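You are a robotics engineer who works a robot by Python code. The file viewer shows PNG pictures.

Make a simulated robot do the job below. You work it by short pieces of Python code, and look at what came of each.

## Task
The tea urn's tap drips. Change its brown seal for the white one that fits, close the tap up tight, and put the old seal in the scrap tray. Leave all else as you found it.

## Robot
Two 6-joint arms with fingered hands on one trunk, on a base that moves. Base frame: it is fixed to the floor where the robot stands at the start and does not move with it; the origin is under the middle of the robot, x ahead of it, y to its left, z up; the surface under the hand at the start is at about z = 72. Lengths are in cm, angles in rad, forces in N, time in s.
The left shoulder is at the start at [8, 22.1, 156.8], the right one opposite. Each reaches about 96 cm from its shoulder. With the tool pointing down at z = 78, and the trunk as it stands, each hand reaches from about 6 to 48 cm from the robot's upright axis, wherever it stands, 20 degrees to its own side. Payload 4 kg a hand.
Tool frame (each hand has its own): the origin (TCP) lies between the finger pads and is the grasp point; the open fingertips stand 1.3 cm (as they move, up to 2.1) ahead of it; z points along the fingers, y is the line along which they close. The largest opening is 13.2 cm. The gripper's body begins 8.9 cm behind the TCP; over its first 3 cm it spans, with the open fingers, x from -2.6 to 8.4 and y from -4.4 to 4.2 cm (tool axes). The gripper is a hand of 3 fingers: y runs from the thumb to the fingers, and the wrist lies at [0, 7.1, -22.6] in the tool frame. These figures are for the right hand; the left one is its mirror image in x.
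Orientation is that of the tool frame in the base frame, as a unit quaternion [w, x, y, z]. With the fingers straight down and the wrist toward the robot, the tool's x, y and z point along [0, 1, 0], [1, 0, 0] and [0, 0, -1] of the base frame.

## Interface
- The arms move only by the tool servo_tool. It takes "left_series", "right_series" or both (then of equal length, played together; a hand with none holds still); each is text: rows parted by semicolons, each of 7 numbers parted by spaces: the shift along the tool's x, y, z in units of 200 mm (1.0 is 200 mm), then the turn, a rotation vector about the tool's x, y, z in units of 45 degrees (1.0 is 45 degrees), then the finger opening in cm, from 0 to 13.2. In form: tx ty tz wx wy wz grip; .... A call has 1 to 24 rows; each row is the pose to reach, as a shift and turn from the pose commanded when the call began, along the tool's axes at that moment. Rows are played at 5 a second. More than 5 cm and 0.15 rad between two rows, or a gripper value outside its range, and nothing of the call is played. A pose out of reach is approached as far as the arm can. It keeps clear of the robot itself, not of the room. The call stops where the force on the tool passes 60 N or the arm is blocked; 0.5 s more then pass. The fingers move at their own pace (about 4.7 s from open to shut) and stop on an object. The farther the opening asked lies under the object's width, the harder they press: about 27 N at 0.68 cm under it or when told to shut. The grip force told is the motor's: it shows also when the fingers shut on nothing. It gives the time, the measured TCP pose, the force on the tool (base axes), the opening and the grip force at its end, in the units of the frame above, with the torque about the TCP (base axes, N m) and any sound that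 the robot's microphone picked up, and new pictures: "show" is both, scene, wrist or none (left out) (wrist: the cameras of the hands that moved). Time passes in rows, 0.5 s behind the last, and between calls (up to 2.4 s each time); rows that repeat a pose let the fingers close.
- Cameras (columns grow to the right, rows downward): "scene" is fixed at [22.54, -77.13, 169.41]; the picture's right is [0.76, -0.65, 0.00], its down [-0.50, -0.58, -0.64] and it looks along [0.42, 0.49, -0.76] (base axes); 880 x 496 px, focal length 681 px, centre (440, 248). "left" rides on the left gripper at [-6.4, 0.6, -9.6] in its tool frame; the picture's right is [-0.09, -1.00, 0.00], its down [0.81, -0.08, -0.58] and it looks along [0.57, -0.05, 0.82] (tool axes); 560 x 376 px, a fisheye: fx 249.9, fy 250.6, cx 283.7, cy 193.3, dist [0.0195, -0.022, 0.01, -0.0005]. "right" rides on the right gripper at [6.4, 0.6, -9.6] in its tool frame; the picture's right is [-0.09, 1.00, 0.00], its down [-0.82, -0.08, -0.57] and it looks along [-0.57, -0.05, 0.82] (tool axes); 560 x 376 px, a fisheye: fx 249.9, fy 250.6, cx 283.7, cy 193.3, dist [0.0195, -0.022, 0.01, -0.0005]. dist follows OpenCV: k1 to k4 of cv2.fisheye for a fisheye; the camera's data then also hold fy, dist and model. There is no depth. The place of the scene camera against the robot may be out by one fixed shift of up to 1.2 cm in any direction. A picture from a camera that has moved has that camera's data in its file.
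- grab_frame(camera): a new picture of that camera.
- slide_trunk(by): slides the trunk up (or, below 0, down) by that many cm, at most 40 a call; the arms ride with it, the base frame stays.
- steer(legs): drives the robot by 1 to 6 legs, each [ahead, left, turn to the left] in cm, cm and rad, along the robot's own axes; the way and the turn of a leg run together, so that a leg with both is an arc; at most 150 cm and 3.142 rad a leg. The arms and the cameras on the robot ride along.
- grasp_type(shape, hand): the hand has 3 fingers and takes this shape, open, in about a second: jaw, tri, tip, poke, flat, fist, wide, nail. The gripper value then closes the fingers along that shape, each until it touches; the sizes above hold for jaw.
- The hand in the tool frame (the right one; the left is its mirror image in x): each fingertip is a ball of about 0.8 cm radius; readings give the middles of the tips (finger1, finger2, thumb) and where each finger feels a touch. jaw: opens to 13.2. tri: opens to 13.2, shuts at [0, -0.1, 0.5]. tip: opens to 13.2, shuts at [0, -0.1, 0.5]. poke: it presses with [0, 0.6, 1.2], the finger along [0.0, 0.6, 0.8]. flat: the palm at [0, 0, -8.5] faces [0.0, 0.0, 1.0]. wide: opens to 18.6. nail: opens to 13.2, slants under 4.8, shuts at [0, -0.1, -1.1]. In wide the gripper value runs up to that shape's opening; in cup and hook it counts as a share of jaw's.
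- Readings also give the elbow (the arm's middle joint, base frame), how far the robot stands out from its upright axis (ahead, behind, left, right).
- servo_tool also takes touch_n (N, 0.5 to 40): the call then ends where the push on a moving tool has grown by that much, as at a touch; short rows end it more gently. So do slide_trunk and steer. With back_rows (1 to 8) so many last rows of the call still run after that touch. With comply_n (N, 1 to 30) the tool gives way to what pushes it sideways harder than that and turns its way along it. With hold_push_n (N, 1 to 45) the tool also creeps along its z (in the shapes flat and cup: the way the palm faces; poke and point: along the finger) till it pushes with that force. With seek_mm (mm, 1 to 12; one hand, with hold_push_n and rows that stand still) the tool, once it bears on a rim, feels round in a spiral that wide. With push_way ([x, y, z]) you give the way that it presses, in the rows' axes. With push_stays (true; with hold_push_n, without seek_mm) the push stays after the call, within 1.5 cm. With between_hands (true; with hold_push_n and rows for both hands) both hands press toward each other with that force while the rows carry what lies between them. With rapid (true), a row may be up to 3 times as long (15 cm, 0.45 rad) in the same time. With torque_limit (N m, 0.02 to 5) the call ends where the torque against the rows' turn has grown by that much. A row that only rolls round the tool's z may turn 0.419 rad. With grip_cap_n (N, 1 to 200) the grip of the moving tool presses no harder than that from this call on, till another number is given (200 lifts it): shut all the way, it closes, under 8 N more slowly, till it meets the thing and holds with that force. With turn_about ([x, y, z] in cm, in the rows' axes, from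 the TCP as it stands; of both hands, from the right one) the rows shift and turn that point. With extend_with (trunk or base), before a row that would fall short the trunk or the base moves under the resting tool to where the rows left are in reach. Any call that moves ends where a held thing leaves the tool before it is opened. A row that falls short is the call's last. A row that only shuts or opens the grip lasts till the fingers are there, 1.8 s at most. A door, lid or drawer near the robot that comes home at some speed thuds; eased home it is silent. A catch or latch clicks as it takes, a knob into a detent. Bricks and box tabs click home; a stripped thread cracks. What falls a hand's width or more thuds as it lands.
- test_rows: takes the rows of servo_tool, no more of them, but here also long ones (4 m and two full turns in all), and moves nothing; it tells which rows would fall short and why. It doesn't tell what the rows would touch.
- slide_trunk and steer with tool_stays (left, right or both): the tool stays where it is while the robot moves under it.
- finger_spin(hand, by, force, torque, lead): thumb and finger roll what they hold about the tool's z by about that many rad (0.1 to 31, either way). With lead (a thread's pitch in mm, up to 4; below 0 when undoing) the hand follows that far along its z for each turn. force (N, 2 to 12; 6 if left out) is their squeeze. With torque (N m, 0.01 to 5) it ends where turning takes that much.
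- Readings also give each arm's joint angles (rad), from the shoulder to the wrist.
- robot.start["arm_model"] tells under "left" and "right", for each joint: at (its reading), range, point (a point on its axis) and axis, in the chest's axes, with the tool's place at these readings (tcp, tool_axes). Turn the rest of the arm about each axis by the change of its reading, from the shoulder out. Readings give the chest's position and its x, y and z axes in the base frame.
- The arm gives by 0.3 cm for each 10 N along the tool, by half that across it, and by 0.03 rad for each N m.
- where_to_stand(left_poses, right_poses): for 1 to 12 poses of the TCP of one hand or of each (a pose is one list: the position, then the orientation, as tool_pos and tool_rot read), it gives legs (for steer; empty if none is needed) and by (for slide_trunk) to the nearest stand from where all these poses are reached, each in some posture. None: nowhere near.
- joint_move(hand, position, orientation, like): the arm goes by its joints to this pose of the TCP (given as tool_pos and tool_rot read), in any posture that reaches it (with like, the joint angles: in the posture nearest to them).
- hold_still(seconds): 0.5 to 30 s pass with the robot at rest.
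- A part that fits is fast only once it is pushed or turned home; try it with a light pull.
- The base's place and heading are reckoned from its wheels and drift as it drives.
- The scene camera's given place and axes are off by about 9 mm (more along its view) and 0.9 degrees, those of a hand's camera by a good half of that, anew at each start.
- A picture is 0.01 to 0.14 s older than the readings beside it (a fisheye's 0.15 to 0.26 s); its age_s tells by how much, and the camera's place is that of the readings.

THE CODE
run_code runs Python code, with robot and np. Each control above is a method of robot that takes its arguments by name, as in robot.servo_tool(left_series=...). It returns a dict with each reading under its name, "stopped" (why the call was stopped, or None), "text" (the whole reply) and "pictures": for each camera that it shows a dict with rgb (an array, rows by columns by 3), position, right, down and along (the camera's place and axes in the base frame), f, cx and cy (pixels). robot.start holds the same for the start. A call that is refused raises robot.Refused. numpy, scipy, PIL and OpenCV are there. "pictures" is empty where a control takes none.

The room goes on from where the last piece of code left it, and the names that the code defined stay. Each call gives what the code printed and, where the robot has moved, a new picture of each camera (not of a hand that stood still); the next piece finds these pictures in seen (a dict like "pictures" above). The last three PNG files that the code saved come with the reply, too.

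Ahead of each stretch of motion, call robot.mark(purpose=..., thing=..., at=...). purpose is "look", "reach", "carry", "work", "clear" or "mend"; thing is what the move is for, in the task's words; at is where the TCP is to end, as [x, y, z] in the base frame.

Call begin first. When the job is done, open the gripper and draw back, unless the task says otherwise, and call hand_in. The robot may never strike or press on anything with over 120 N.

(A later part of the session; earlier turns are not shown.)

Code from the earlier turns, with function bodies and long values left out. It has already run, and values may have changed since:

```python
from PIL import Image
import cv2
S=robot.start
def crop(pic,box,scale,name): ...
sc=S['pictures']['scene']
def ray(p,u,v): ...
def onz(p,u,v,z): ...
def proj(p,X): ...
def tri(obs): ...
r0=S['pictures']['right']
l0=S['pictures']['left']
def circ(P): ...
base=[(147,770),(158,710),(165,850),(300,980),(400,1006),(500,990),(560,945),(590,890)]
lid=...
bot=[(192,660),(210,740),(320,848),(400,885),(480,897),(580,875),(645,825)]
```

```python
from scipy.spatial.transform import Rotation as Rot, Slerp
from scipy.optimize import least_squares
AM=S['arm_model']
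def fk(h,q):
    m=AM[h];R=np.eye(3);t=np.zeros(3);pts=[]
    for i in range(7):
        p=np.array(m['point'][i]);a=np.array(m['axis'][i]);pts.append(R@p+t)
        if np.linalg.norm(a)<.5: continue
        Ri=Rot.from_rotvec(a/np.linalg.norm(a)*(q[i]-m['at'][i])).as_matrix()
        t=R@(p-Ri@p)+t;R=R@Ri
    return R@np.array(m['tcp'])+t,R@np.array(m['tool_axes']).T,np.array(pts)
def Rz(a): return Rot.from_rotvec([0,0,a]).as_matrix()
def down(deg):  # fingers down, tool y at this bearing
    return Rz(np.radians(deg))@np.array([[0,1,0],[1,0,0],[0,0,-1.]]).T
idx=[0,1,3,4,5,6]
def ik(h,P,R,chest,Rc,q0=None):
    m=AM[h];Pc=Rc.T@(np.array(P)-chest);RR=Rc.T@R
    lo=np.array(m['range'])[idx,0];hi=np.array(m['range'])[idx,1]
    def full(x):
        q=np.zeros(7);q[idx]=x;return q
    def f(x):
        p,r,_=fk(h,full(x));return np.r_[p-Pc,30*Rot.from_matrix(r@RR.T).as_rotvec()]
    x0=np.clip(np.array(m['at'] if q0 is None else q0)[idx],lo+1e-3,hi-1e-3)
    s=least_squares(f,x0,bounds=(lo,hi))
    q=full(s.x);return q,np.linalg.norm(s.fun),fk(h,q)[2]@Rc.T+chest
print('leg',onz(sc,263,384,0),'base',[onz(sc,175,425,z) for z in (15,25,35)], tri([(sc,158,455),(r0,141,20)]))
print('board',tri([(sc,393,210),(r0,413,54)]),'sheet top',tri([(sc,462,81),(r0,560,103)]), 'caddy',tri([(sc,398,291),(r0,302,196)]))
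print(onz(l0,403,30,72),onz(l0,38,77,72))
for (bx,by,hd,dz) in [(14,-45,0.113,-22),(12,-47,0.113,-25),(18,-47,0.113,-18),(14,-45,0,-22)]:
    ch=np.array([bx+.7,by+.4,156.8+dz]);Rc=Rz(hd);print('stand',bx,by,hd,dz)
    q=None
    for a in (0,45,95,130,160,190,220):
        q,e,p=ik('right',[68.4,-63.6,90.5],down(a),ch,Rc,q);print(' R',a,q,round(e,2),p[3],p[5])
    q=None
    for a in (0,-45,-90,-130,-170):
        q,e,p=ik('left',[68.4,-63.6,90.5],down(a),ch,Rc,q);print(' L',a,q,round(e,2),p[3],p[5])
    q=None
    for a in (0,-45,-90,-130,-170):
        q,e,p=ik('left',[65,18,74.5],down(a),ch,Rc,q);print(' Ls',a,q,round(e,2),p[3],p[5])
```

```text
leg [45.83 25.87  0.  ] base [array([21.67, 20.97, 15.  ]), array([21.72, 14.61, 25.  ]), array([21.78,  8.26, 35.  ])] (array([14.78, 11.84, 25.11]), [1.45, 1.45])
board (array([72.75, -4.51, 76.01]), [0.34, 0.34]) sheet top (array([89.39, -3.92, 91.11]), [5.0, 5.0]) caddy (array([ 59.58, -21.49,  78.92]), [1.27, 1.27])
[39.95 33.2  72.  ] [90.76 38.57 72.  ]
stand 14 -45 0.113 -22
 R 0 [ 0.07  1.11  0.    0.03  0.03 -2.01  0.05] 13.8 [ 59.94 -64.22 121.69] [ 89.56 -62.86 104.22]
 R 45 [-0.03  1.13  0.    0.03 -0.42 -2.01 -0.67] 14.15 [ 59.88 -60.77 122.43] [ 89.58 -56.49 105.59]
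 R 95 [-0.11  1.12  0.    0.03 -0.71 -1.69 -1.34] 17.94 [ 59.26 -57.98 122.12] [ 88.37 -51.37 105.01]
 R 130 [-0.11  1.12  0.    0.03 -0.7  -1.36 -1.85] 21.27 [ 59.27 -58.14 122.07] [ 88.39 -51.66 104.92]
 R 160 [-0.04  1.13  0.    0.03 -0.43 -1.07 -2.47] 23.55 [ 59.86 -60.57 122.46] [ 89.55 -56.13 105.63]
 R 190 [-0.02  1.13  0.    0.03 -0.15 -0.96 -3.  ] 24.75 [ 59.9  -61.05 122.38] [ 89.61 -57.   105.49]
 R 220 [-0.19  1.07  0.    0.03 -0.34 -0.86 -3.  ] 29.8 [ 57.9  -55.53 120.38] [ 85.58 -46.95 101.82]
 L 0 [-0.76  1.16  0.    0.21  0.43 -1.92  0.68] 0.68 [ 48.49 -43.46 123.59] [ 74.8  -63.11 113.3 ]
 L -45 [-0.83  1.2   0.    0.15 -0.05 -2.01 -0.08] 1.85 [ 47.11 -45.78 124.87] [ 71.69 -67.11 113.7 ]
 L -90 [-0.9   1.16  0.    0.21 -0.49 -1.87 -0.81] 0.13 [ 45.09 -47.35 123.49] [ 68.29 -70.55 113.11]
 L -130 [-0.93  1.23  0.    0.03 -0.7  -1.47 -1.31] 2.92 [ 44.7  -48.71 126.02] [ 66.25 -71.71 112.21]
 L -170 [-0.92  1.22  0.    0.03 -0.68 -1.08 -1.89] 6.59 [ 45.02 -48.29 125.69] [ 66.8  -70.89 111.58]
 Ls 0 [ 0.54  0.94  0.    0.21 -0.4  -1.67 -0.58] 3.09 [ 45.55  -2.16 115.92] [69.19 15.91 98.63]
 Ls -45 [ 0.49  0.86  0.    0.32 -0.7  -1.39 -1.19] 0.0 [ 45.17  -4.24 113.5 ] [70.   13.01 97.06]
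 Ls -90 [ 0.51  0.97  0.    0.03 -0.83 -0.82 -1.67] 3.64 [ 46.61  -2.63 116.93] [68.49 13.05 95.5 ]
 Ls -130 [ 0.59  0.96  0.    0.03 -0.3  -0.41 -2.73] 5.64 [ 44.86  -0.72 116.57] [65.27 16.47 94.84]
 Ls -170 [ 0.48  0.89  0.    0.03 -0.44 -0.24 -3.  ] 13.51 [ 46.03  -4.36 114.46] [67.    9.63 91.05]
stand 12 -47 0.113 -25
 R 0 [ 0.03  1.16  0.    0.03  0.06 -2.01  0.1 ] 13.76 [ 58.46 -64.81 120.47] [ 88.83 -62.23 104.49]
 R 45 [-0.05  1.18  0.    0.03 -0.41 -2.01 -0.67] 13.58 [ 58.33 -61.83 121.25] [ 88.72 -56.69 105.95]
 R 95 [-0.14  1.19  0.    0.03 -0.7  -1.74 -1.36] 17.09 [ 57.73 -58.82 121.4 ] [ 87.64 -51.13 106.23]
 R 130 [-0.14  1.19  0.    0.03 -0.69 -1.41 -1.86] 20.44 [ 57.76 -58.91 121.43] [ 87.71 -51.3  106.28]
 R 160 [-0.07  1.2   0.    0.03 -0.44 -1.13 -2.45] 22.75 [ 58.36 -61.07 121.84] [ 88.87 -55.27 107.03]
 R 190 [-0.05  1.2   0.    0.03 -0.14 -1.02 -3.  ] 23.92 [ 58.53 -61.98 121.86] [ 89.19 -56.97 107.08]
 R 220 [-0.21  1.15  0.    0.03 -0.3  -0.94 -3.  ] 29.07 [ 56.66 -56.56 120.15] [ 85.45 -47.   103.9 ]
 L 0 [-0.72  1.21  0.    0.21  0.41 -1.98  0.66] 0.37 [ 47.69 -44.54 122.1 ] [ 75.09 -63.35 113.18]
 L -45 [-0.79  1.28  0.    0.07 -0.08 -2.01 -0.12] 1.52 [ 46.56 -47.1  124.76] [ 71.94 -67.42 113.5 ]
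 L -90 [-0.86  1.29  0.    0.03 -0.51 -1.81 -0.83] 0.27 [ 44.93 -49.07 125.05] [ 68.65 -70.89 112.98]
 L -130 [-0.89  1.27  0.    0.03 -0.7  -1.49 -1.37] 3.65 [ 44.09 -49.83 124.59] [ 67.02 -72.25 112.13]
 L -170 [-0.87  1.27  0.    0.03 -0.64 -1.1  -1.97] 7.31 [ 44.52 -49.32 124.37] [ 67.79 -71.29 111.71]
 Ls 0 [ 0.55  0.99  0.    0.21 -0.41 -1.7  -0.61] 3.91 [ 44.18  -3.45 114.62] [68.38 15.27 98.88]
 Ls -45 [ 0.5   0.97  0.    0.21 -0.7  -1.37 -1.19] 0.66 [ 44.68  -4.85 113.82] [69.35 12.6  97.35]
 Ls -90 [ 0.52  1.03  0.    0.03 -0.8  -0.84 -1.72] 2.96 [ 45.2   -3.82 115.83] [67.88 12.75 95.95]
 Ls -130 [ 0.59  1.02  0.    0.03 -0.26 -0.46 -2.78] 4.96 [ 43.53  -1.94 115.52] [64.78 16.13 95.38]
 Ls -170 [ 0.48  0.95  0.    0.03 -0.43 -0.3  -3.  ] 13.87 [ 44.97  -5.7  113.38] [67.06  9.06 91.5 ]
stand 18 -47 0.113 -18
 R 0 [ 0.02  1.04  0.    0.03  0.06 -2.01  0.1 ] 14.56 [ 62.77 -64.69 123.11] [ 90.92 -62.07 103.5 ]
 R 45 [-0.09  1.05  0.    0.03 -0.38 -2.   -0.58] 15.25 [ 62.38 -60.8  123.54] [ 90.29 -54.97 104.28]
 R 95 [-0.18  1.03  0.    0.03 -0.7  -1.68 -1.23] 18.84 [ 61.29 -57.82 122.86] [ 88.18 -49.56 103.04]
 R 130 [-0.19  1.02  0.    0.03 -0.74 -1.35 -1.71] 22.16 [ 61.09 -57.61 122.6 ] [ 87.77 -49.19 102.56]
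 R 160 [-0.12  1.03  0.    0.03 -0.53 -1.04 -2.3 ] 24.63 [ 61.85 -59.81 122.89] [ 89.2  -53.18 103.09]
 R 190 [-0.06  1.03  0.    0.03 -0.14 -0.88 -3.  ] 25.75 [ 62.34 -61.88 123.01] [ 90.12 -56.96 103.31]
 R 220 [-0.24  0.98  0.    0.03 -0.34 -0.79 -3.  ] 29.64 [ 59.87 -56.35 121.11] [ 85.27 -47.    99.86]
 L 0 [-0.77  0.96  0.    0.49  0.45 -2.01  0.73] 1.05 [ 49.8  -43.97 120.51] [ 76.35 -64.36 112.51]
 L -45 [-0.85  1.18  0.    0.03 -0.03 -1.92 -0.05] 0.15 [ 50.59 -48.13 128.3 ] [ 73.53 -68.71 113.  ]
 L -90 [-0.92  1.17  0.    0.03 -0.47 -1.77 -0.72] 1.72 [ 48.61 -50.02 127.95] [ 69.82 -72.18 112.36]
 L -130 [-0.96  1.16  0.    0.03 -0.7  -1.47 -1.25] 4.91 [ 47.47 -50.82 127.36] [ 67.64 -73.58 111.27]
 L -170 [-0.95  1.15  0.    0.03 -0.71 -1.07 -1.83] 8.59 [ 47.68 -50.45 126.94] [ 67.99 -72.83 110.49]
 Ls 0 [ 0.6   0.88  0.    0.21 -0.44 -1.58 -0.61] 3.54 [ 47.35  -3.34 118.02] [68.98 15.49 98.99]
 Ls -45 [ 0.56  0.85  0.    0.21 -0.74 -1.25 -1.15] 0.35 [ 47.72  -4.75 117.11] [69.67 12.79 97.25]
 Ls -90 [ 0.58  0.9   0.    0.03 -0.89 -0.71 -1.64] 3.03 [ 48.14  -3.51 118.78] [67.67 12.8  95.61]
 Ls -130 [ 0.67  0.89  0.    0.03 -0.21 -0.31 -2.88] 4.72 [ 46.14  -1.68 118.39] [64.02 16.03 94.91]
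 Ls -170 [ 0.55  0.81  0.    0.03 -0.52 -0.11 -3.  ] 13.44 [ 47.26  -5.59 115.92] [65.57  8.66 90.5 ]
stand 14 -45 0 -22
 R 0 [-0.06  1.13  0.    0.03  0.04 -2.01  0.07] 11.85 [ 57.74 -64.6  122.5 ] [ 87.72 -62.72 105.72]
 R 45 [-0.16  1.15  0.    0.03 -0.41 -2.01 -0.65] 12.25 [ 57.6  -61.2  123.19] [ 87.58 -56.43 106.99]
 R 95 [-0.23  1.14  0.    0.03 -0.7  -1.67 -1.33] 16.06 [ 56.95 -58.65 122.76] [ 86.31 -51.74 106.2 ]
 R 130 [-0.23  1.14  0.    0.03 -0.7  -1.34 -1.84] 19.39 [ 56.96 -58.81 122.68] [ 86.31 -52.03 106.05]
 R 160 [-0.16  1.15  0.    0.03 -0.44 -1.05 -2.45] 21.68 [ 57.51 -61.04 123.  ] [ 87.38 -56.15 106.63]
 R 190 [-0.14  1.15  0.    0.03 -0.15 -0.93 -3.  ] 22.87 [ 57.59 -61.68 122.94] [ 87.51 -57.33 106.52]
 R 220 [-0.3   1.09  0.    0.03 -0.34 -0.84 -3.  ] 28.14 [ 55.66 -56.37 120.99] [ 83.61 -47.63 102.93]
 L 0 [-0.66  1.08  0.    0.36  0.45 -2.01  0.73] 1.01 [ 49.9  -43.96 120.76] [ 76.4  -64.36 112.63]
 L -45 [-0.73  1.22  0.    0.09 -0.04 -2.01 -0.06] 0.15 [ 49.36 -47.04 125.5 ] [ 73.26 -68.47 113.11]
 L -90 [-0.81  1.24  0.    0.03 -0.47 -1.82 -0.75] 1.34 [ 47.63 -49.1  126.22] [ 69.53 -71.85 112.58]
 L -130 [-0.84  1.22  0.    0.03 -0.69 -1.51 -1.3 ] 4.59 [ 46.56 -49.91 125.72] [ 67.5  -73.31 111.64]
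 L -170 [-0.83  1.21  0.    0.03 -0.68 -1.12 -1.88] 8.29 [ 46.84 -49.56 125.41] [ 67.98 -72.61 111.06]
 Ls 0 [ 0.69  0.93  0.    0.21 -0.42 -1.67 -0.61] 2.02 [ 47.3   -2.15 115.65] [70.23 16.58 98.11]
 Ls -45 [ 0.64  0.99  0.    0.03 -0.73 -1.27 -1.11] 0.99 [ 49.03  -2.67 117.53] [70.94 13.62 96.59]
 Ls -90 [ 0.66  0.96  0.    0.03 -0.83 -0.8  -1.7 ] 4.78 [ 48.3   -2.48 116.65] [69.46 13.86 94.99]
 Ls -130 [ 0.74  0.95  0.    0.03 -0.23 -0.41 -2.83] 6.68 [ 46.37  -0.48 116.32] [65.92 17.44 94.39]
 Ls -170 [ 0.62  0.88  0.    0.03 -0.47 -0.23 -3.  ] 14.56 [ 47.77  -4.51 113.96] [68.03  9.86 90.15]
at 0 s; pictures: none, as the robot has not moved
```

```python
def wrap(a): return (a+np.pi)%(2*np.pi)-np.pi
def rv(a,t): 
    a=np.array(a,float);return Rot.from_rotvec(a/np.linalg.norm(a)*t).as_matrix()
def ang(a,u,v):
    a=a/np.linalg.norm(a);u=u-a*(u@a);v=v-a*(v@a);return np.arctan2(a@np.cross(u,v),u@v)
def ik(h,P,R,chest,Rc):
    m=AM[h];pt=np.array(m['point']);ax=np.array(m['axis']);at=np.array(m['at']);rg=np.array(m['range'])
    R0=Rot.from_matrix(np.array(m['tool_axes']).T).as_matrix()
    Pc=Rc.T@(np.array(P)-chest);D=Rc.T@R@R0.T
    W=Pc+D@(pt[5]-np.array(m['tcp']))
    sh=pt[1];u=pt[3]-sh;f=pt[5]-pt[3];lu,lf=np.linalg.norm(u),np.linalg.norm(f);d=np.linalg.norm(W-sh)
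    slack=lu+lf-d
    b=np.arccos(np.clip((d*d-lu*lu-lf*lf)/(2*lu*lf),-1,1));d3=b-ang(ax[3],u,f)
    w=u+rv(ax[3],d3)@f
    d0=ang(ax[0],pt[5]-sh,W-sh)
    d1=ang(ax[1],w,rv(ax[0],-d0)@(W-sh))
    Ra=rv(ax[0],d0)@rv(ax[1],d1);el=sh+Ra@u;Ra=Ra@rv(ax[3],d3)
    E=Ra.T@D;t=E@ax[6];out=[]
    b0=ang(ax[5],ax[4],ax[6]);bb=np.arccos(np.clip(t@ax[4]/np.linalg.norm(t)/np.linalg.norm(ax[4]),-1,1))
    for s in (1,-1):
        d5=s*bb-b0;d4=ang(ax[4],rv(ax[5],d5)@ax[6],t)
        G=(rv(ax[4],d4)@rv(ax[5],d5)).T@E;d6=ang(ax[6],ax[5],G@ax[5])
        q=wrap(at+np.array([d0,d1,0,d3,d4,d5,d6]))
        mg=min((q-rg[:,0])[[0,1,4,5,6]].min(),(rg[:,1]-q)[idx].min())
        out.append((q,mg))
    out.sort(key=lambda o:o[0][5])
    return out,slack,Rc@el+chest,Rc@W+chest
def Rq(q): return Rot.from_quat([q[1],q[2],q[3],q[0]]).as_matrix()
print(ik('right',S['right_tool_pos'],Rq(S['right_tool_rot']),np.array(S['chest position']),np.array(S['chest axes']).T))
def rep(tag,h,P,R,ch,Rc):
    o,s,el,W=ik(h,P,R,ch,Rc);print(tag,o[0][0],'m%.2f'%o[0][1],'alt%.2f'%o[1][1],'slack%.1f'%s,'el',el)
for (bx,by,hd,dz) in [(14,-47,0,-22),(14,-47,0,-18),(10,-55,0,-10),(12,-66,0.113,0),(18,-45,-0.1,-14)]:
    ch=np.array([bx+.7,by+.4,156.8+dz]);Rc=Rz(hd);print('stand',bx,by,hd,dz)
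    for a in (45,95,130,160,190,220): rep(' R%d'%a,'right',[68.4,-63.6,90.5],down(a),ch,Rc)
    for a in (-45,-90,-130,-170): rep(' L%d'%a,'left',[68.4,-63.6,90.5],down(a),ch,Rc)
    for a in (0,-45,-90,-130): rep(' Ls%d'%a,'left',[65,18,74.5],down(a),ch,Rc)
```

```text
([(array([-0.22,  0.65,  0.  ,  0.67,  0.16, -2.  ,  0.24]), np.float64(0.010335668476818105)), (array([-0.22,  0.65,  0.  ,  0.67, -2.98,  2.  , -2.9 ]), np.float64(-0.1223931946257939))], np.float64(1.8662477651583202), array([ 33.03, -16.38, 129.19]), array([ 64.35,  -9.27, 116.83]))
stand 14 -47 0 -22
 R45 [-0.2   0.44  0.    1.55 -0.64 -2.5  -1.01] m-0.49 alt-0.49 slack15.5 el [ 41.27 -65.01 102.54]
 R95 [-0.26  0.31  0.    1.74 -0.79 -2.05 -1.78] m-0.04 alt-0.04 slack20.1 el [ 36.9  -64.87 100.35]
 R130 [-0.25  0.21  0.    1.89 -0.63 -1.72 -2.24] m0.29 alt0.29 slack23.9 el [ 33.44 -65.95  98.96]
 R160 [-0.19  0.14  0.    1.98 -0.34 -1.51 -2.69] m0.31 alt0.06 slack26.3 el [ 31.24 -67.07  98.27]
 R190 [-0.1   0.12  0.    2.01  0.05 -1.43  3.08] m-0.08 alt-0.23 slack27.0 el [ 30.61 -67.95  98.09]
 R220 [-0.02  0.16  0.    1.96  0.42 -1.55  2.57] m0.43 alt0.14 slack25.9 el [ 31.86 -68.64  98.39]
 L-45 [-0.71  0.98  0.    0.58 -0.06 -2.26 -0.1 ] m-0.25 alt-0.25 slack1.2 el [ 47.49 -46.34 117.24]
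 L-90 [-0.78  0.85  0.    0.82 -0.57 -2.13 -0.98] m-0.13 alt-0.13 slack3.3 el [ 44.04 -46.36 113.14]
 L-130 [-0.82  0.69  0.    1.13 -0.72 -1.84 -1.64] m0.17 alt0.17 slack7.5 el [ 40.56 -44.14 108.34]
 L-170 [-0.8   0.55  0.    1.38 -0.56 -1.5  -2.25] m0.51 alt0.28 slack11.9 el [ 38.14 -40.89 104.82]
 Ls0 [ 0.71  0.94  0.    0.21 -0.44 -1.71 -0.65] m0.29 alt0.16 slack-3.6 el [ 47.01  -3.43 116.05]
 Ls-45 [ 0.67  0.8   0.    0.44 -0.71 -1.39 -1.27] m0.61 alt0.43 slack0.5 el [ 45.53  -6.28 111.67]
 Ls-90 [ 0.69  0.52  0.    0.95 -0.6  -1.06 -2.08] m0.93 alt0.32 slack4.8 el [ 39.15 -10.59 104.28]
 Ls-130 [ 0.77  0.44  0.    1.08 -0.09 -0.83 -3.01] m-0.00 alt-0.19 slack6.7 el [ 36.14 -11.12 102.57]
stand 14 -47 0 -18
 R45 [-0.2   0.41  0.    1.47 -0.57 -2.41 -0.92] m-0.41 alt-0.41 slack13.9 el [ 40.37 -65.19 106.  ]
 R95 [-0.26  0.28  0.    1.67 -0.76 -1.97 -1.7 ] m0.04 alt0.04 slack18.3 el [ 35.77 -65.17 103.85]
 R130 [-0.25  0.17  0.    1.82 -0.62 -1.63 -2.17] m0.38 alt0.34 slack22.0 el [ 32.11 -66.29 102.55]
 R160 [-0.19  0.1   0.    1.9  -0.34 -1.4  -2.65] m0.35 alt0.06 slack24.3 el [ 29.78 -67.35 101.93]
 R190 [-0.1   0.08  0.    1.93  0.05 -1.32  3.07] m-0.07 alt-0.23 slack25.0 el [ 29.09 -68.11 101.77]
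 R220 [-0.02  0.12  0.    1.89  0.42 -1.44  2.53] m0.47 alt0.14 slack23.8 el [ 30.39 -68.66 102.03]
 L-45 [-0.71  1.1   0.    0.21 -0.05 -2.01 -0.08] m-0.01 alt-0.23 slack-0.1 el [ 48.91 -47.58 125.4 ]
 L-90 [-0.78  0.87  0.    0.68 -0.53 -2.02 -0.91] m-0.02 alt-0.02 slack2.0 el [ 44.25 -46.58 117.56]
 L-130 [-0.82  0.68  0.    1.03 -0.7  -1.76 -1.57] m0.25 alt0.25 slack6.0 el [ 40.35 -43.91 112.03]
 L-170 [-0.8   0.52  0.    1.29 -0.57 -1.41 -2.19] m0.60 alt0.29 slack10.3 el [ 37.67 -40.41 108.32]
 Ls0 [ 0.71  0.9   0.    0.21 -0.44 -1.67 -0.63] m0.34 alt0.16 slack-5.7 el [ 46.35  -3.99 118.61]
 Ls-45 [ 0.67  0.86  0.    0.21 -0.73 -1.27 -1.16] m0.74 alt0.45 slack-1.7 el [ 46.59  -5.43 117.52]
 Ls-90 [ 0.69  0.57  0.    0.74 -0.66 -0.94 -1.97] m1.04 alt0.38 slack2.5 el [ 40.33  -9.6  109.46]
 Ls-130 [ 0.77  0.47  0.    0.9  -0.1  -0.69 -2.99] m0.02 alt-0.18 slack4.3 el [ 36.93 -10.35 107.26]
stand 10 -55 0 -10
 R45 [-0.32  0.59  0.    0.95 -0.35 -2.16 -0.57] m-0.15 alt-0.15 slack4.9 el [ 41.04 -69.29 117.81]
 R95 [-0.39  0.43  0.    1.21 -0.69 -1.82 -1.38] m0.19 alt0.19 slack8.8 el [ 35.96 -69.58 114.38]
 R130 [-0.39  0.3   0.    1.4  -0.66 -1.48 -1.9 ] m0.53 alt0.38 slack12.3 el [ 32.01 -71.2  112.21]
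 R160 [-0.34  0.22  0.    1.52 -0.46 -1.2  -2.4 ] m0.60 alt0.18 slack14.8 el [ 29.43 -72.8  111.07]
 R190 [-0.27  0.18  0.    1.57 -0.07 -1.06 -3.03] m-0.03 alt-0.21 slack15.9 el [ 28.36 -74.01 110.64]
 R220 [-0.19  0.2   0.    1.54  0.35 -1.14  2.59] m0.42 alt0.07 slack15.3 el [ 29.27 -74.67 110.86]
 L-45 [-0.58  0.99  0.    0.21 -0.14 -1.89 -0.2 ] m0.12 alt-0.14 slack-1.9 el [ 46.29 -50.95 129.65]
 L-90 [-0.65  0.85  0.    0.48 -0.55 -1.76 -0.91] m0.24 alt0.24 slack0.6 el [ 42.68 -51.17 125.  ]
 L-130 [-0.67  0.6   0.    0.93 -0.7  -1.53 -1.57] m0.48 alt0.42 slack4.6 el [ 37.25 -47.78 118.08]
 L-170 [-0.64  0.44  0.    1.19 -0.53 -1.17 -2.23] m0.77 alt0.25 slack8.5 el [ 33.9  -44.27 114.63]
 Ls0 [ 0.76  0.87  0.    0.21 -0.46 -1.63 -0.65] m0.38 alt0.18 slack-17.1 el [ 40.96 -11.24 125.81]
 Ls-45 [ 0.72  0.84  0.    0.21 -0.75 -1.22 -1.18] m0.78 alt0.47 slack-13.0 el [ 41.12 -12.44 124.82]
 Ls-90 [ 0.75  0.81  0.    0.21 -0.84 -0.69 -1.74] m1.12 alt0.56 slack-9.0 el [ 39.95 -12.39 123.71]
 Ls-130 [ 0.82  0.79  0.    0.21 -0.11 -0.31 -2.99] m0.01 alt-0.16 slack-7.4 el [ 38.24 -11.2  123.24]
stand 12 -66 0.113 0
 R45 [-0.4   0.82  0.    0.21 -0.18 -1.71 -0.24] m0.29 alt-0.10 slack-0.6 el [ 48.95 -72.21 134.14]
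 R95 [-0.48  0.55  0.    0.72 -0.6  -1.64 -0.99] m0.37 alt0.32 slack2.3 el [ 41.6  -74.14 126.82]
 R130 [-0.5   0.37  0.    1.   -0.71 -1.37 -1.51] m0.64 alt0.43 slack5.5 el [ 36.91 -76.94 123.37]
 R160 [-0.47  0.26  0.    1.17 -0.63 -1.06 -2.  ] m0.95 alt0.35 slack8.0 el [ 33.9  -79.48 121.61]
 R190 [-0.4   0.19  0.    1.26 -0.3  -0.81 -2.66] m0.34 alt0.02 slack9.6 el [ 32.28 -81.39 120.79]
 R220 [-0.32  0.19  0.    1.26  0.24 -0.79  2.77] m0.23 alt-0.04 slack9.7 el [ 32.56 -82.25 120.74]
 L-45 [-0.55  0.85  0.    0.21 -0.22 -1.72 -0.31] m0.28 alt-0.05 slack-3.3 el [ 45.53 -55.77 134.96]
 L-90 [-0.61  0.82  0.    0.21 -0.6  -1.44 -0.86] m0.56 alt0.32 slack-0.4 el [ 44.03 -57.35 134.1 ]
 L-130 [-0.63  0.49  0.    0.82 -0.72 -1.26 -1.54] m0.75 alt0.45 slack3.3 el [ 35.95 -53.22 125.54]
 L-170 [-0.58  0.33  0.    1.06 -0.52 -0.88 -2.27] m0.73 alt0.24 slack6.4 el [ 31.92 -50.02 122.69]
 Ls0 [ 0.73  0.83  0.    0.21 -0.5  -1.56 -0.7 ] m0.45 alt0.22 slack-29.1 el [ 37.92 -20.26 134.6 ]
 Ls-45 [ 0.71  0.8   0.    0.21 -0.79 -1.14 -1.22] m0.87 alt0.51 slack-25.1 el [ 37.96 -21.25 133.67]
 Ls-90 [ 0.74  0.77  0.    0.21 -0.85 -0.6  -1.8 ] m1.13 alt0.57 slack-21.3 el [ 36.77 -21.2  132.73]
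 Ls-130 [ 0.8   0.76  0.    0.21  0.1  -0.28  3.01] m-0.01 alt-0.18 slack-20.1 el [ 35.17 -20.24 132.4 ]
stand 18 -45 -0.1 -14
 R45 [-0.28  0.34  0.    1.47 -0.53 -2.34 -0.88] m-0.33 alt-0.33 slack13.7 el [ 39.79 -64.62 108.75]
 R95 [-0.34  0.2   0.    1.66 -0.73 -1.89 -1.64] m0.11 alt0.11 slack18.0 el [ 34.94 -64.74 106.87]
 R130 [-0.33  0.09  0.    1.8  -0.61 -1.54 -2.13] m0.47 alt0.33 slack21.4 el [ 31.08 -65.81 105.85]
 R160 [-0.26  0.02  0.    1.88 -0.33 -1.29 -2.64] m0.36 alt0.06 slack23.6 el [ 28.65 -66.68 105.43]
 R190 [-0.17  0.    0.    1.9   0.07 -1.21  3.04] m-0.03 alt-0.21 slack24.1 el [ 27.98 -67.17 105.35]
 R220 [-0.08  0.04  0.    1.86  0.45 -1.36  2.45] m0.55 alt0.17 slack23.0 el [ 29.41 -67.54 105.53]
 L-45 [-0.69  0.82  0.    0.65  0.   -2.17  0.  ] m-0.17 alt-0.28 slack1.7 el [ 49.61 -44.75 120.12]
 L-90 [-0.77  0.72  0.    0.83 -0.49 -2.07 -0.83] m-0.06 alt-0.06 slack3.4 el [ 46.32 -44.62 117.33]
 L-130 [-0.81  0.56  0.    1.11 -0.7  -1.79 -1.48] m0.22 alt0.22 slack7.1 el [ 42.73 -41.86 113.24]
 L-170 [-0.8   0.42  0.    1.35 -0.6  -1.42 -2.08] m0.59 alt0.33 slack11.4 el [ 40.06 -38.03 110.11]
 Ls0 [ 0.86  0.82  0.    0.21 -0.46 -1.58 -0.63] m0.43 alt0.18 slack-3.6 el [ 50.1   -2.85 120.06]
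 Ls-45 [ 0.82  0.7   0.    0.37 -0.75 -1.23 -1.19] m0.77 alt0.47 slack0.2 el [ 48.78  -5.6  116.75]
 Ls-90 [ 0.86  0.41  0.    0.89 -0.65 -0.89 -2.01] m0.99 alt0.37 slack4.1 el [ 41.78 -10.93 109.98]
 Ls-130 [ 0.95  0.33  0.    1.   -0.03 -0.64 -3.1 ] m-0.09 alt-0.25 slack5.5 el [ 38.97 -11.63 108.71]
at 0 s; pictures: none, as the robot has not moved
```

```python
print('cabinet',onz(r0,185,240,0),onz(r0,100,252,0),onz(r0,30,258,0),'bin',onz(r0,238,260,0))
st=dict(S)
def upd(r):
    st.update({k:v for k,v in r.items() if k!='pictures'});return r
def pose(h): return np.array(st[h+'_tool_pos'],float),Rq(st[h+'_tool_rot'])
def bearing(R): return np.degrees(np.arctan2(R[1,1],R[0,1]))
def fmt(rows): return '; '.join(' '.join('%.5f'%x for x in r) for r in rows)
def rel(P0,R0,P,R,g):
    return list(R0.T@(np.array(P)-P0)/20)+list(Rot.from_matrix(R0.T@R).as_rotvec()/(np.pi/4))+[float(np.clip(g,0,13.2))]
def ease(n,a=0.25):
    t=np.arange(1,n+1)/n;v=1/(1-a)
    return np.where(t<a,v*t*t/(2*a),np.where(t>1-a,1-v*(1-t)**2/(2*a),v*(t-a/2)))
from scipy.interpolate import PchipInterpolator
def path(h,pts,R1,g,n,start=None):
    P0,R0=pose(h) if start is None else start
    pts=np.array([P0]+[np.array(p,float) for p in pts])
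    d=np.r_[0,np.cumsum(np.linalg.norm(np.diff(pts,axis=0),axis=1)+1e-6)];d/=d[-1]
    f=PchipInterpolator(d,pts);R1=R0 if R1 is None else R1
    sl=Slerp([0,1],Rot.from_matrix([R0,R1]));s=np.clip(ease(n),0,1)
    gs=g if hasattr(g,'__len__') else [g]*n
    return fmt([rel(P0,R0,f(x),sl(x).as_matrix(),gg) for x,gg in zip(s,gs)])
def show(r,hs=('left','right')):
    print('t',r.get('clock'),'stopped',r['stopped'])
    for h in hs:
        P,R=pose(h)
        print(h,P,'bear %.1f'%bearing(R),'z',np.round(R[:,2],3).tolist(),'F',st[h+'_wrist_force'],'M',st[h+'_moment'],'w',st[h+'_gripper_width'],'gf',st[h+'_grip_force'],st[h+'_fingertips'],'q',st[h+'_joint angles'])
    for k in r:
        if k not in S: print(k,r[k])
for dz in (0,-18):
    ch=np.array([.6,.2,156.8+dz])
    rep('R','right',[44,-15,96],down(98),ch,np.eye(3))
    rep('L','left',[44,22,96],down(-125),ch,np.eye(3))
rs=path('right',[[44,-15,96]],down(98),7.5,20);ls=path('left',[[44,22,96]],down(-120),5.5,20)
print(robot.test_rows(left_series=ls,right_series=rs)['text'])
```

```text
cabinet [ -14.23 -105.83    0.  ] [-100.89 -119.52    0.  ] [-255.08 -141.18    0.  ] bin [  16.42 -125.91    0.  ]
R [-0.38 -0.02  0.    1.68 -0.69 -1.8  -1.44] m0.21 alt0.21 slack18.4 el [ 11.1  -20.83 119.27]
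L [-0.19 -0.16  0.    1.82 -0.64 -1.38 -1.96] m0.63 alt0.36 slack21.9 el [  6.14  22.57 119.22]
R [-0.38  0.1   0.    2.09 -0.86 -2.18 -1.84] m-0.17 alt-0.17 slack29.4 el [ 15.08 -19.23 101.89]
L [-0.19 -0.03  0.    2.24 -0.65 -1.82 -2.29] m0.19 alt0.19 slack33.9 el [ 10.72  21.71 101.27]
right hand would fall short: row 2, 3, 4, 5, 6, 7, 8, 9, 10, 11, 12, 13, 14, 15, 16, 17, 18, 19, 20 (row 2: joint 5 at its end (1 is at the shoulder); short by 0.4 cm and 0.035 rad; another posture of the arm reaches the last pose; with extend_with the robot looks for a place from which the rows are in reach)
left fingertips at the last pose, as now bent (base frame): [[39.1, 16.2, 95.6], [41.1, 15.0, 95.6], [47.6, 28.5, 95.7]]
right fingertips at the last pose, as now bent (base frame): [[41.5, -8.0, 95.5], [43.9, -7.6, 95.5], [44.8, -22.6, 95.5]]
at 0 s; pictures: scene
```

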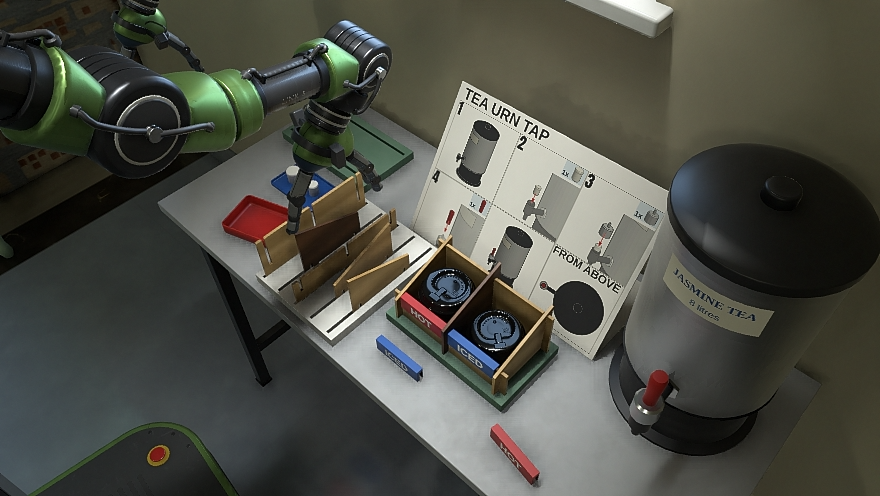

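```python
T0=np.array([68.4,-63.6,0])
need=[('right',T0+[0,0,91],95),('right',T0+[-7,0,93],100),('right',T0+[0,0,91],175),('left',T0+[0,0,96],-140),('left',[65,18.4,74.5],-115)]
res=[]
for bx in (8,11,14,17):
  for by in (-38,-42,-46,-50):
    for hd in (-0.15,0,0.11):
      for dz in (-8,-11,-14,-17,-20):
        ch=np.array([bx+.7,by+.4,156.8+dz]);Rc=Rz(hd);ms=[]
        for h,P,a in need:
            o,s,el,W=ik(h,P,down(a),ch,Rc);ms+= [o[0][1],s/12]
        res.append((min(ms),bx,by,hd,dz,np.array(ms)))
res.sort(key=lambda r:-r[0])
for r in res[:16]: print(r)
```

```text
(np.float64(0.10562570934151605), 17, -46, -0.15, -11, array([0.18, 1.22, 0.12, 1.81, 0.11, 1.73, 0.25, 0.87, 0.43, 0.18]))
(np.float64(0.0923086359856562), 17, -46, 0, -11, array([0.15, 1.46, 0.1 , 2.04, 0.09, 1.95, 0.32, 0.64, 0.58, 0.11]))
(np.float64(0.08077182946053085), 14, -46, -0.15, -14, array([0.15, 1.15, 0.08, 1.76, 0.08, 1.68, 0.24, 0.83, 0.44, 0.23]))
(np.float64(0.07901675461882007), 11, -46, -0.15, -14, array([0.19, 0.93, 0.11, 1.55, 0.08, 1.47, 0.3 , 0.67, 0.57, 0.09]))
(np.float64(0.06373634247315074), 8, -46, -0.15, -17, array([0.18, 0.83, 0.09, 1.46, 0.06, 1.38, 0.3 , 0.6 , 0.57, 0.1 ]))
(np.float64(0.06281423509356765), 14, -46, 0, -14, array([0.12, 1.4 , 0.06, 2.  , 0.07, 1.91, 0.31, 0.59, 0.57, 0.14]))
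(np.float64(0.06061348507279618), 14, -46, -0.15, -11, array([0.21, 1.02, 0.14, 1.62, 0.1 , 1.53, 0.3 , 0.73, 0.59, 0.06]))
(np.float64(0.053612003696895005), 17, -46, -0.15, -14, array([0.11, 1.35, 0.05, 1.96, 0.09, 1.88, 0.19, 0.98, 0.35, 0.36]))
(np.float64(0.05090246048226721), 11, -46, -0.15, -17, array([0.13, 1.05, 0.05, 1.67, 0.07, 1.6 , 0.24, 0.76, 0.46, 0.25]))
(np.float64(0.0504718034951086), 14, -46, 0.11, -14, array([0.11, 1.58, 0.06, 2.18, 0.05, 2.08, 0.38, 0.42, 0.7 , 0.05]))
(np.float64(0.03962881485830283), 17, -46, 0, -14, array([0.09, 1.6 , 0.04, 2.2 , 0.08, 2.11, 0.25, 0.74, 0.46, 0.28]))
(np.float64(0.03943179311397094), 17, -46, 0.11, -14, array([0.08, 1.78, 0.04, 2.37, 0.06, 2.27, 0.31, 0.57, 0.55, 0.2 ]))
(np.float64(0.03306032557144589), 14, -50, -0.15, -14, array([0.11, 1.07, 0.03, 1.67, 0.18, 1.63, 0.23, 1.05, 0.46, 0.04]))
(np.float64(0.02969783309179519), 17, -46, 0.11, -11, array([0.14, 1.63, 0.1 , 2.21, 0.07, 2.1 , 0.37, 0.48, 0.74, 0.03]))
(np.float64(0.02778369118745383), 8, -46, -0.15, -20, array([0.12, 0.93, 0.03, 1.56, 0.05, 1.5 , 0.25, 0.68, 0.48, 0.25]))
(np.float64(0.027360472032753158), 11, -46, 0, -17, array([0.09, 1.31, 0.03, 1.93, 0.05, 1.85, 0.32, 0.51, 0.58, 0.15]))
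at 0 s; pictures: none, as the robot has not moved
```

```python
def path(h,pts,R1,g,n,start=None,lag=1.0):
    P0,R0=pose(h) if start is None else start
    pts=np.array([P0]+[np.array(p,float) for p in pts])
    d=np.r_[0,np.cumsum(np.linalg.norm(np.diff(pts,axis=0),axis=1)+1e-6)];d/=d[-1]
    f=PchipInterpolator(d,pts);R1=R0 if R1 is None else R1
    sl=Slerp([0,1],Rot.from_matrix([R0,R1]));s=np.clip(ease(n),0,1)
    gs=g if hasattr(g,'__len__') else [g]*n
    return fmt([rel(P0,R0,f(x**lag),sl(x).as_matrix(),gg) for x,gg in zip(s,gs)])
rs=path('right',[[44,-11,93]],down(112),7.5,20,lag=3);ls=path('left',[[44,22,95]],down(-120),5.5,20,lag=2)
t=robot.test_rows(left_series=ls,right_series=rs)['text'];print(t)
if 'fall short' not in t or 'no row' in t.lower():
    robot.mark(purpose='reach',thing="tap's bonnet",at=[68.4,-63.6,91])
    show(upd(robot.servo_tool(left_series=ls,right_series=rs)))
    sc1=robot.grab_frame(camera='scene')['pictures']['scene'];crop(sc1,(210,140,370,250),7,'a.png')
```

```text
every row is in reach
left fingertips at the last pose, as now bent (base frame): [[39.1, 16.2, 94.6], [41.1, 15.0, 94.6], [47.6, 28.5, 94.7]]
right fingertips at the last pose, as now bent (base frame): [[39.8, -4.7, 92.5], [42.1, -3.8, 92.5], [46.6, -18.1, 92.6]]
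t 5.2 stopped None
left [43.77 22.02 95.21] bear -120.1 z [0.001, 0.004, -1.0] F [-0.2, -1.1, -0.5] M [0.0, -0.01, 0.02] w 5.51 gf 0.0 [[-1.18, 3.41, 0.54], [1.17, 3.49, 0.5], [-0.05, -3.67, 0.39]] q [-0.194, -0.15, 0.0, 1.794, -0.667, -1.415, -1.873]
right [ 43.81 -11.14  92.91] bear 111.8 z [-0.006, 0.001, -1.0] F [-1.3, -0.5, 0.1] M [-0.01, -0.02, -0.03] w 7.46 gf 0.1 [[1.23, 4.48, 0.47], [-1.26, 4.51, 0.45], [-0.06, -4.61, 0.39]] q [-0.485, -0.016, 0.0, 1.593, -0.695, -1.644, -1.497]
left joints allow a turn about the tool's z of [0.873, -0.873]
right joints allow a turn about the tool's z of [0.698, -1.396]
at 5 s; pictures: scene, right, left, a.png
```

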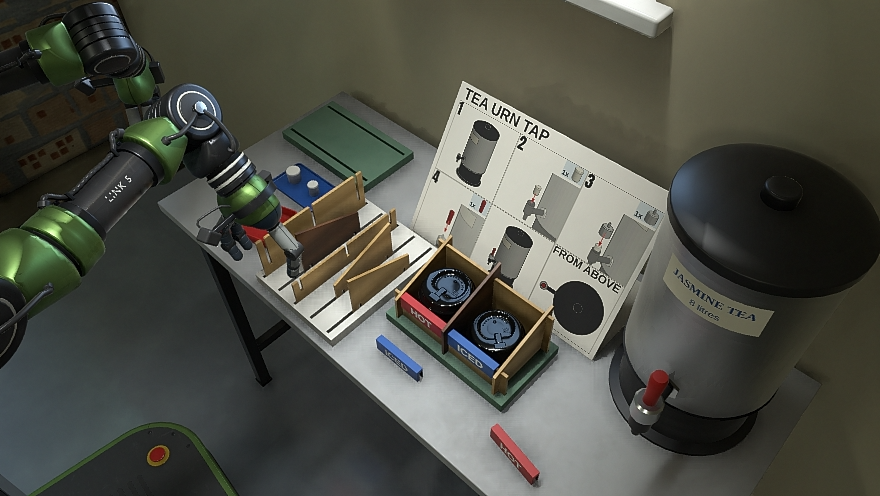

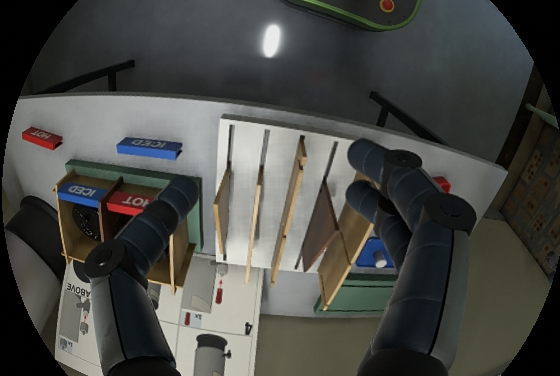

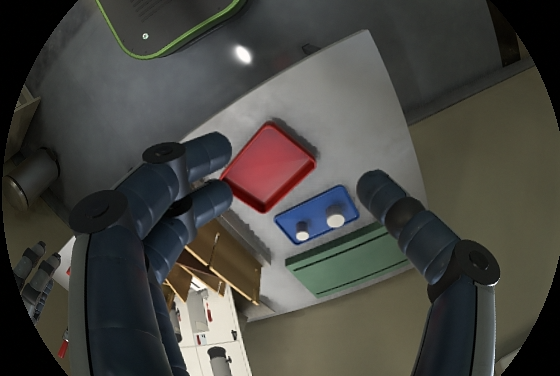

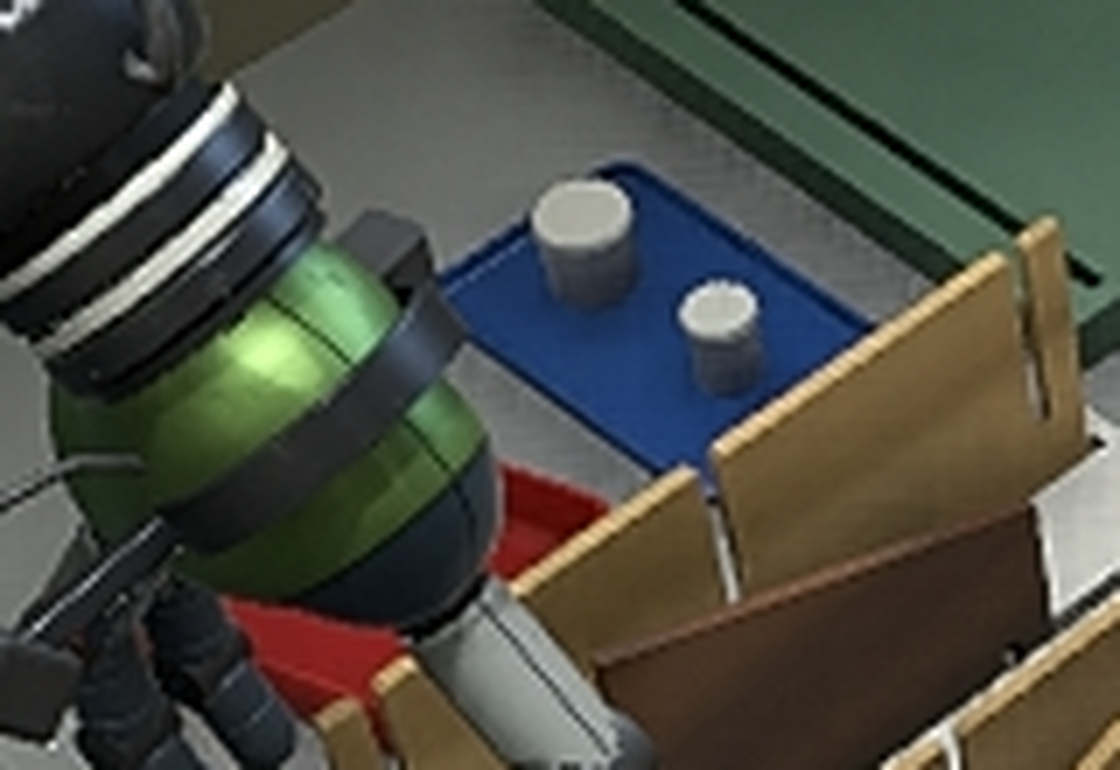

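```python
l1=seen['left'];r1=seen['right']
crop(l1,(210,110,380,260),6,'a.png')
for n,a,b in [('big',(210+582/7,140+213/7),(336.5,220)),('small',(210+720/7,140+311/7),(302.5,235))]:
    X,e=tri([(sc1,*a),(l1,*b)]);print(n,X,e,onz(l1,*b,75))
print(tri([(l1,302.5,235),(r1,381,264)]))
print('board top',tri([(sc1,210+1045/7,140+222/7),(r1,329,308),(l1,258,304)]))
print('lever top',tri([(sc1,660,376.5),(l1,62,356)]))
print('legs',onz(r1,132,62,0),onz(r1,373,93,0))
print('red',[onz(l1,u,v,74) for u,v in [(269,124),(316,161),(264,212),(221,178)]])
print('corner',onz(l1,368,29,72),onz(r1,507,170,72),tri([(l1,368,29),(r1,507,170),(l0,403,30)]))
```

```text
big [66.9  21.02 72.6 ] [0.63, 0.63] [65.5  21.42 75.  ]
small [67.44 14.46 72.98] [0.53, 0.53] [66.23 15.15 75.  ]
(array([66.99, 14.91, 74.3 ]), [0.07, 0.07])
board top (array([71.58,  4.01, 82.08]), [1.03, 0.81, 0.64])
lever top (array([ 68.75, -63.32,  97.76]), [0.03, 0.03])
legs [ 58.37 -75.77   0.  ] [46.23 28.92  0.  ]
red [array([46.96, 18.44, 74.  ]), array([54.61, 22.02, 74.  ]), array([59.74, 11.16, 74.  ]), array([51.3 ,  8.29, 74.  ])]
corner [40.49 35.25 72.  ] [41.09 32.19 72.  ] (array([40.57, 33.93, 71.9 ]), [1.3, 1.08, 0.93])
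at 5 s; pictures: a.png
```

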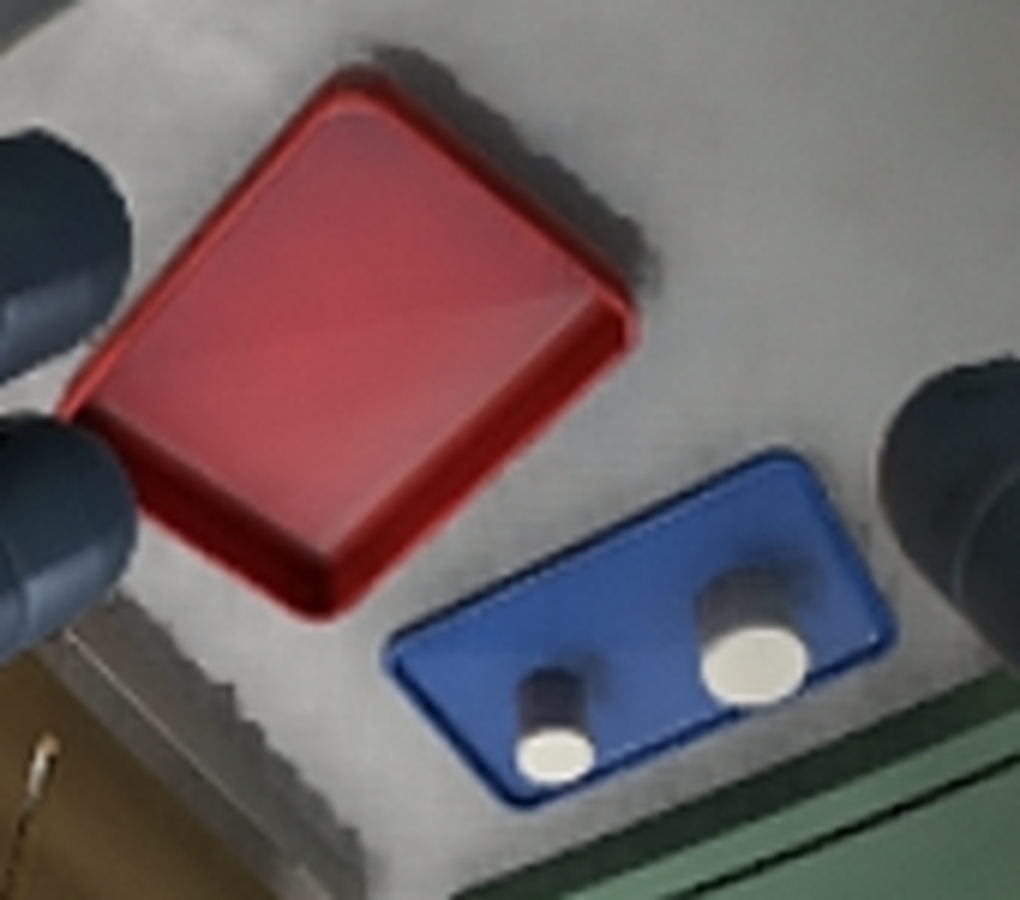

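```python
def chest(): return np.array(st['chest position']),np.array(st['chest axes']).T
ch,Rc=chest();ok=True
for h in ('left','right'):
    o,s,el,W=ik(h,*pose(h),ch+[0,0,-12],Rc);print(h,o[0],s);ok&=o[0][1]>0.02
if ok:
    robot.mark(purpose='reach',thing="tea urn's tap",at=[57.7,-62.3,93])
    show(upd(robot.slide_trunk(by=-12,tool_stays='both')))
    if not st['stopped']:
        r=upd(robot.steer(legs=[[17.5,-45.6,-0.1]]));show(r);print(r['robot x, y, heading'],r['chest position'])
```

```text
left (array([-0.19, -0.09,  0.  ,  2.09, -0.66, -1.69, -2.1 ]), np.float64(0.31500494499813114)) 29.381562331019893
right (array([-0.48,  0.02,  0.  ,  1.9 , -0.74, -1.91, -1.73]), np.float64(0.10025550131288163)) 24.15475854129984
t 7.6 stopped None
left [43.73 22.03 95.26] bear -120.0 z [0.001, 0.004, -1.0] F [0.9, 0.2, 0.2] M [-0.02, -0.03, -0.01] w 5.51 gf 0.0 [[-1.18, 3.41, 0.54], [1.17, 3.49, 0.5], [-0.05, -3.67, 0.39]] q [-0.194, -0.106, 0.0, 2.103, -0.663, -1.695, -2.087]
right [ 43.71 -11.14  93.05] bear 112.0 z [-0.004, -0.001, -1.0] F [0.9, 0.0, 0.1] M [0.0, -0.02, -0.02] w 7.46 gf 0.0 [[1.23, 4.48, 0.47], [-1.26, 4.51, 0.45], [-0.06, -4.61, 0.39]] q [-0.487, 0.005, 0.0, 1.92, -0.742, -1.908, -1.728]
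t 10.3 stopped None
left [ 61.46 -28.6   95.37] bear -125.7 z [0.001, 0.004, -1.0] F [1.1, -0.8, -0.4] M [0.01, -0.01, -0.03] w 5.51 gf 0.1 [[-1.18, 3.41, 0.54], [1.17, 3.49, 0.5], [-0.05, -3.67, 0.39]] q [-0.194, -0.108, 0.0, 2.103, -0.663, -1.693, -2.089]
right [ 58.03 -61.64  92.96] bear 105.9 z [-0.001, 0.004, -1.0] F [0.2, -0.2, -0.3] M [0.01, 0.05, 0.04] w 7.46 gf 0.0 [[1.23, 4.48, 0.47], [-1.26, 4.51, 0.45], [-0.06, -4.61, 0.39]] q [-0.489, 0.0, 0.0, 1.923, -0.742, -1.902, -1.721]
[15.82, -45.7, -0.101] [16.09, -46.33, 144.83]
at 10 s; pictures: scene, right, left
```

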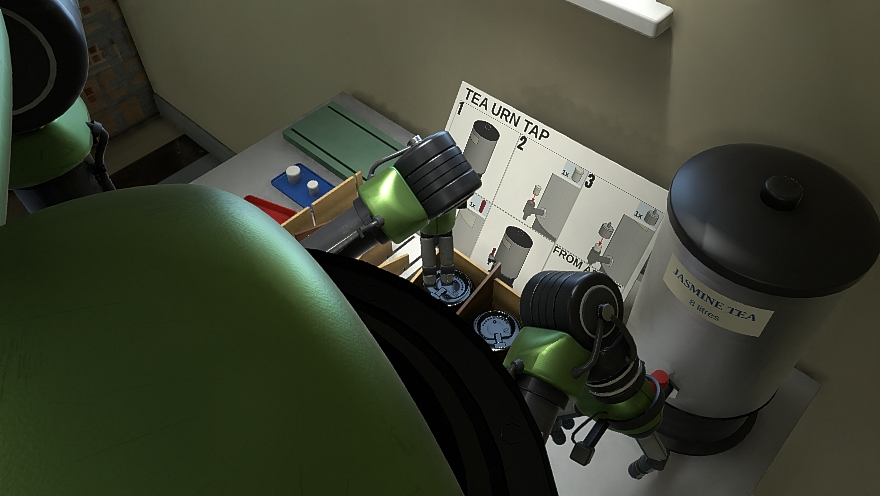

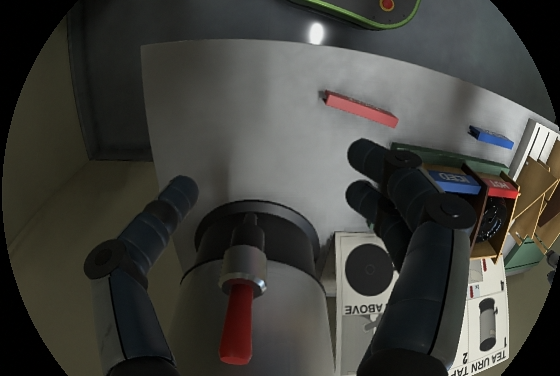

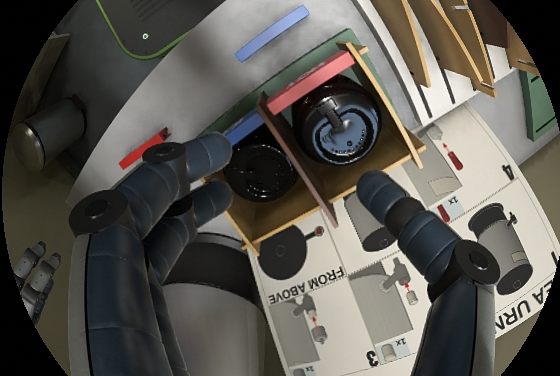

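```python
r2=seen['right'];l2=seen['left'];sc2=seen['scene']
def enh(pic,box,scale,name,gamma=0.6,marks=None,rot=False):
    a=pic['rgb'] if isinstance(pic,dict) else pic
    a=(255*(np.clip(a,0,255)/255.)**gamma).astype(np.uint8)[box[1]:box[3],box[0]:box[2]]
    a=cv2.resize(a,None,fx=scale,fy=scale,interpolation=cv2.INTER_CUBIC)
    if marks is not None:
        for u,v in marks: cv2.circle(a,(int(round((u-box[0])*scale)),int(round((v-box[1])*scale))),1,(0,255,0),-1)
    Image.fromarray(a[::-1,::-1] if rot else a).save(name)
def avg(cam,n=4):
    ps=[robot.grab_frame(camera=cam)['pictures'][cam] for i in range(n)]
    p=dict(ps[-1]);p['rgb']=np.mean([q['rgb'] for q in ps],0)
    if cam!='scene': p['tool']=pose(cam);p['tips']=np.array(st[cam+'_fingertips'])
    return p
def ball(p,C,r,n=40):
    d=C-p['position'];L=np.linalg.norm(d);d/=L;a=np.cross(d,[0.3,0.5,1]);a/=np.linalg.norm(a);b=np.cross(d,a)
    t=np.linspace(0,2*np.pi,n);rr=r*L/np.sqrt(L*L-r*r)
    return proj(p,C+rr*(np.outer(np.cos(t),a)+np.outer(np.sin(t),b)))
r2=avg('right');l2=avg('left')
P,R=r2['tool'];print(R.T@(r2['position']-P),r2['position'])
mk=np.vstack([ball(r2,P+R@t,0.8) for t in r2['tips']])
enh(r2,(140,120,420,376),4,'a.png',marks=mk)
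enh(r2,(200,200,290,376),7,'b.png')
enh(l2,(250,110,540,376),4,'c.png',gamma=1,rot=True)
print(proj(r2,[[68.5,-63.5,98],[68.5,-63.5,92],[68.5,-63.5,82.8]]))
```

```text
[ 6.27  0.64 -9.56] [ 51.83 -62.78 102.52]
[[222.9  362.44]
 [233.17 287.53]
 [245.87 211.39]]
at 10 s; pictures: a.png, b.png, c.png
```

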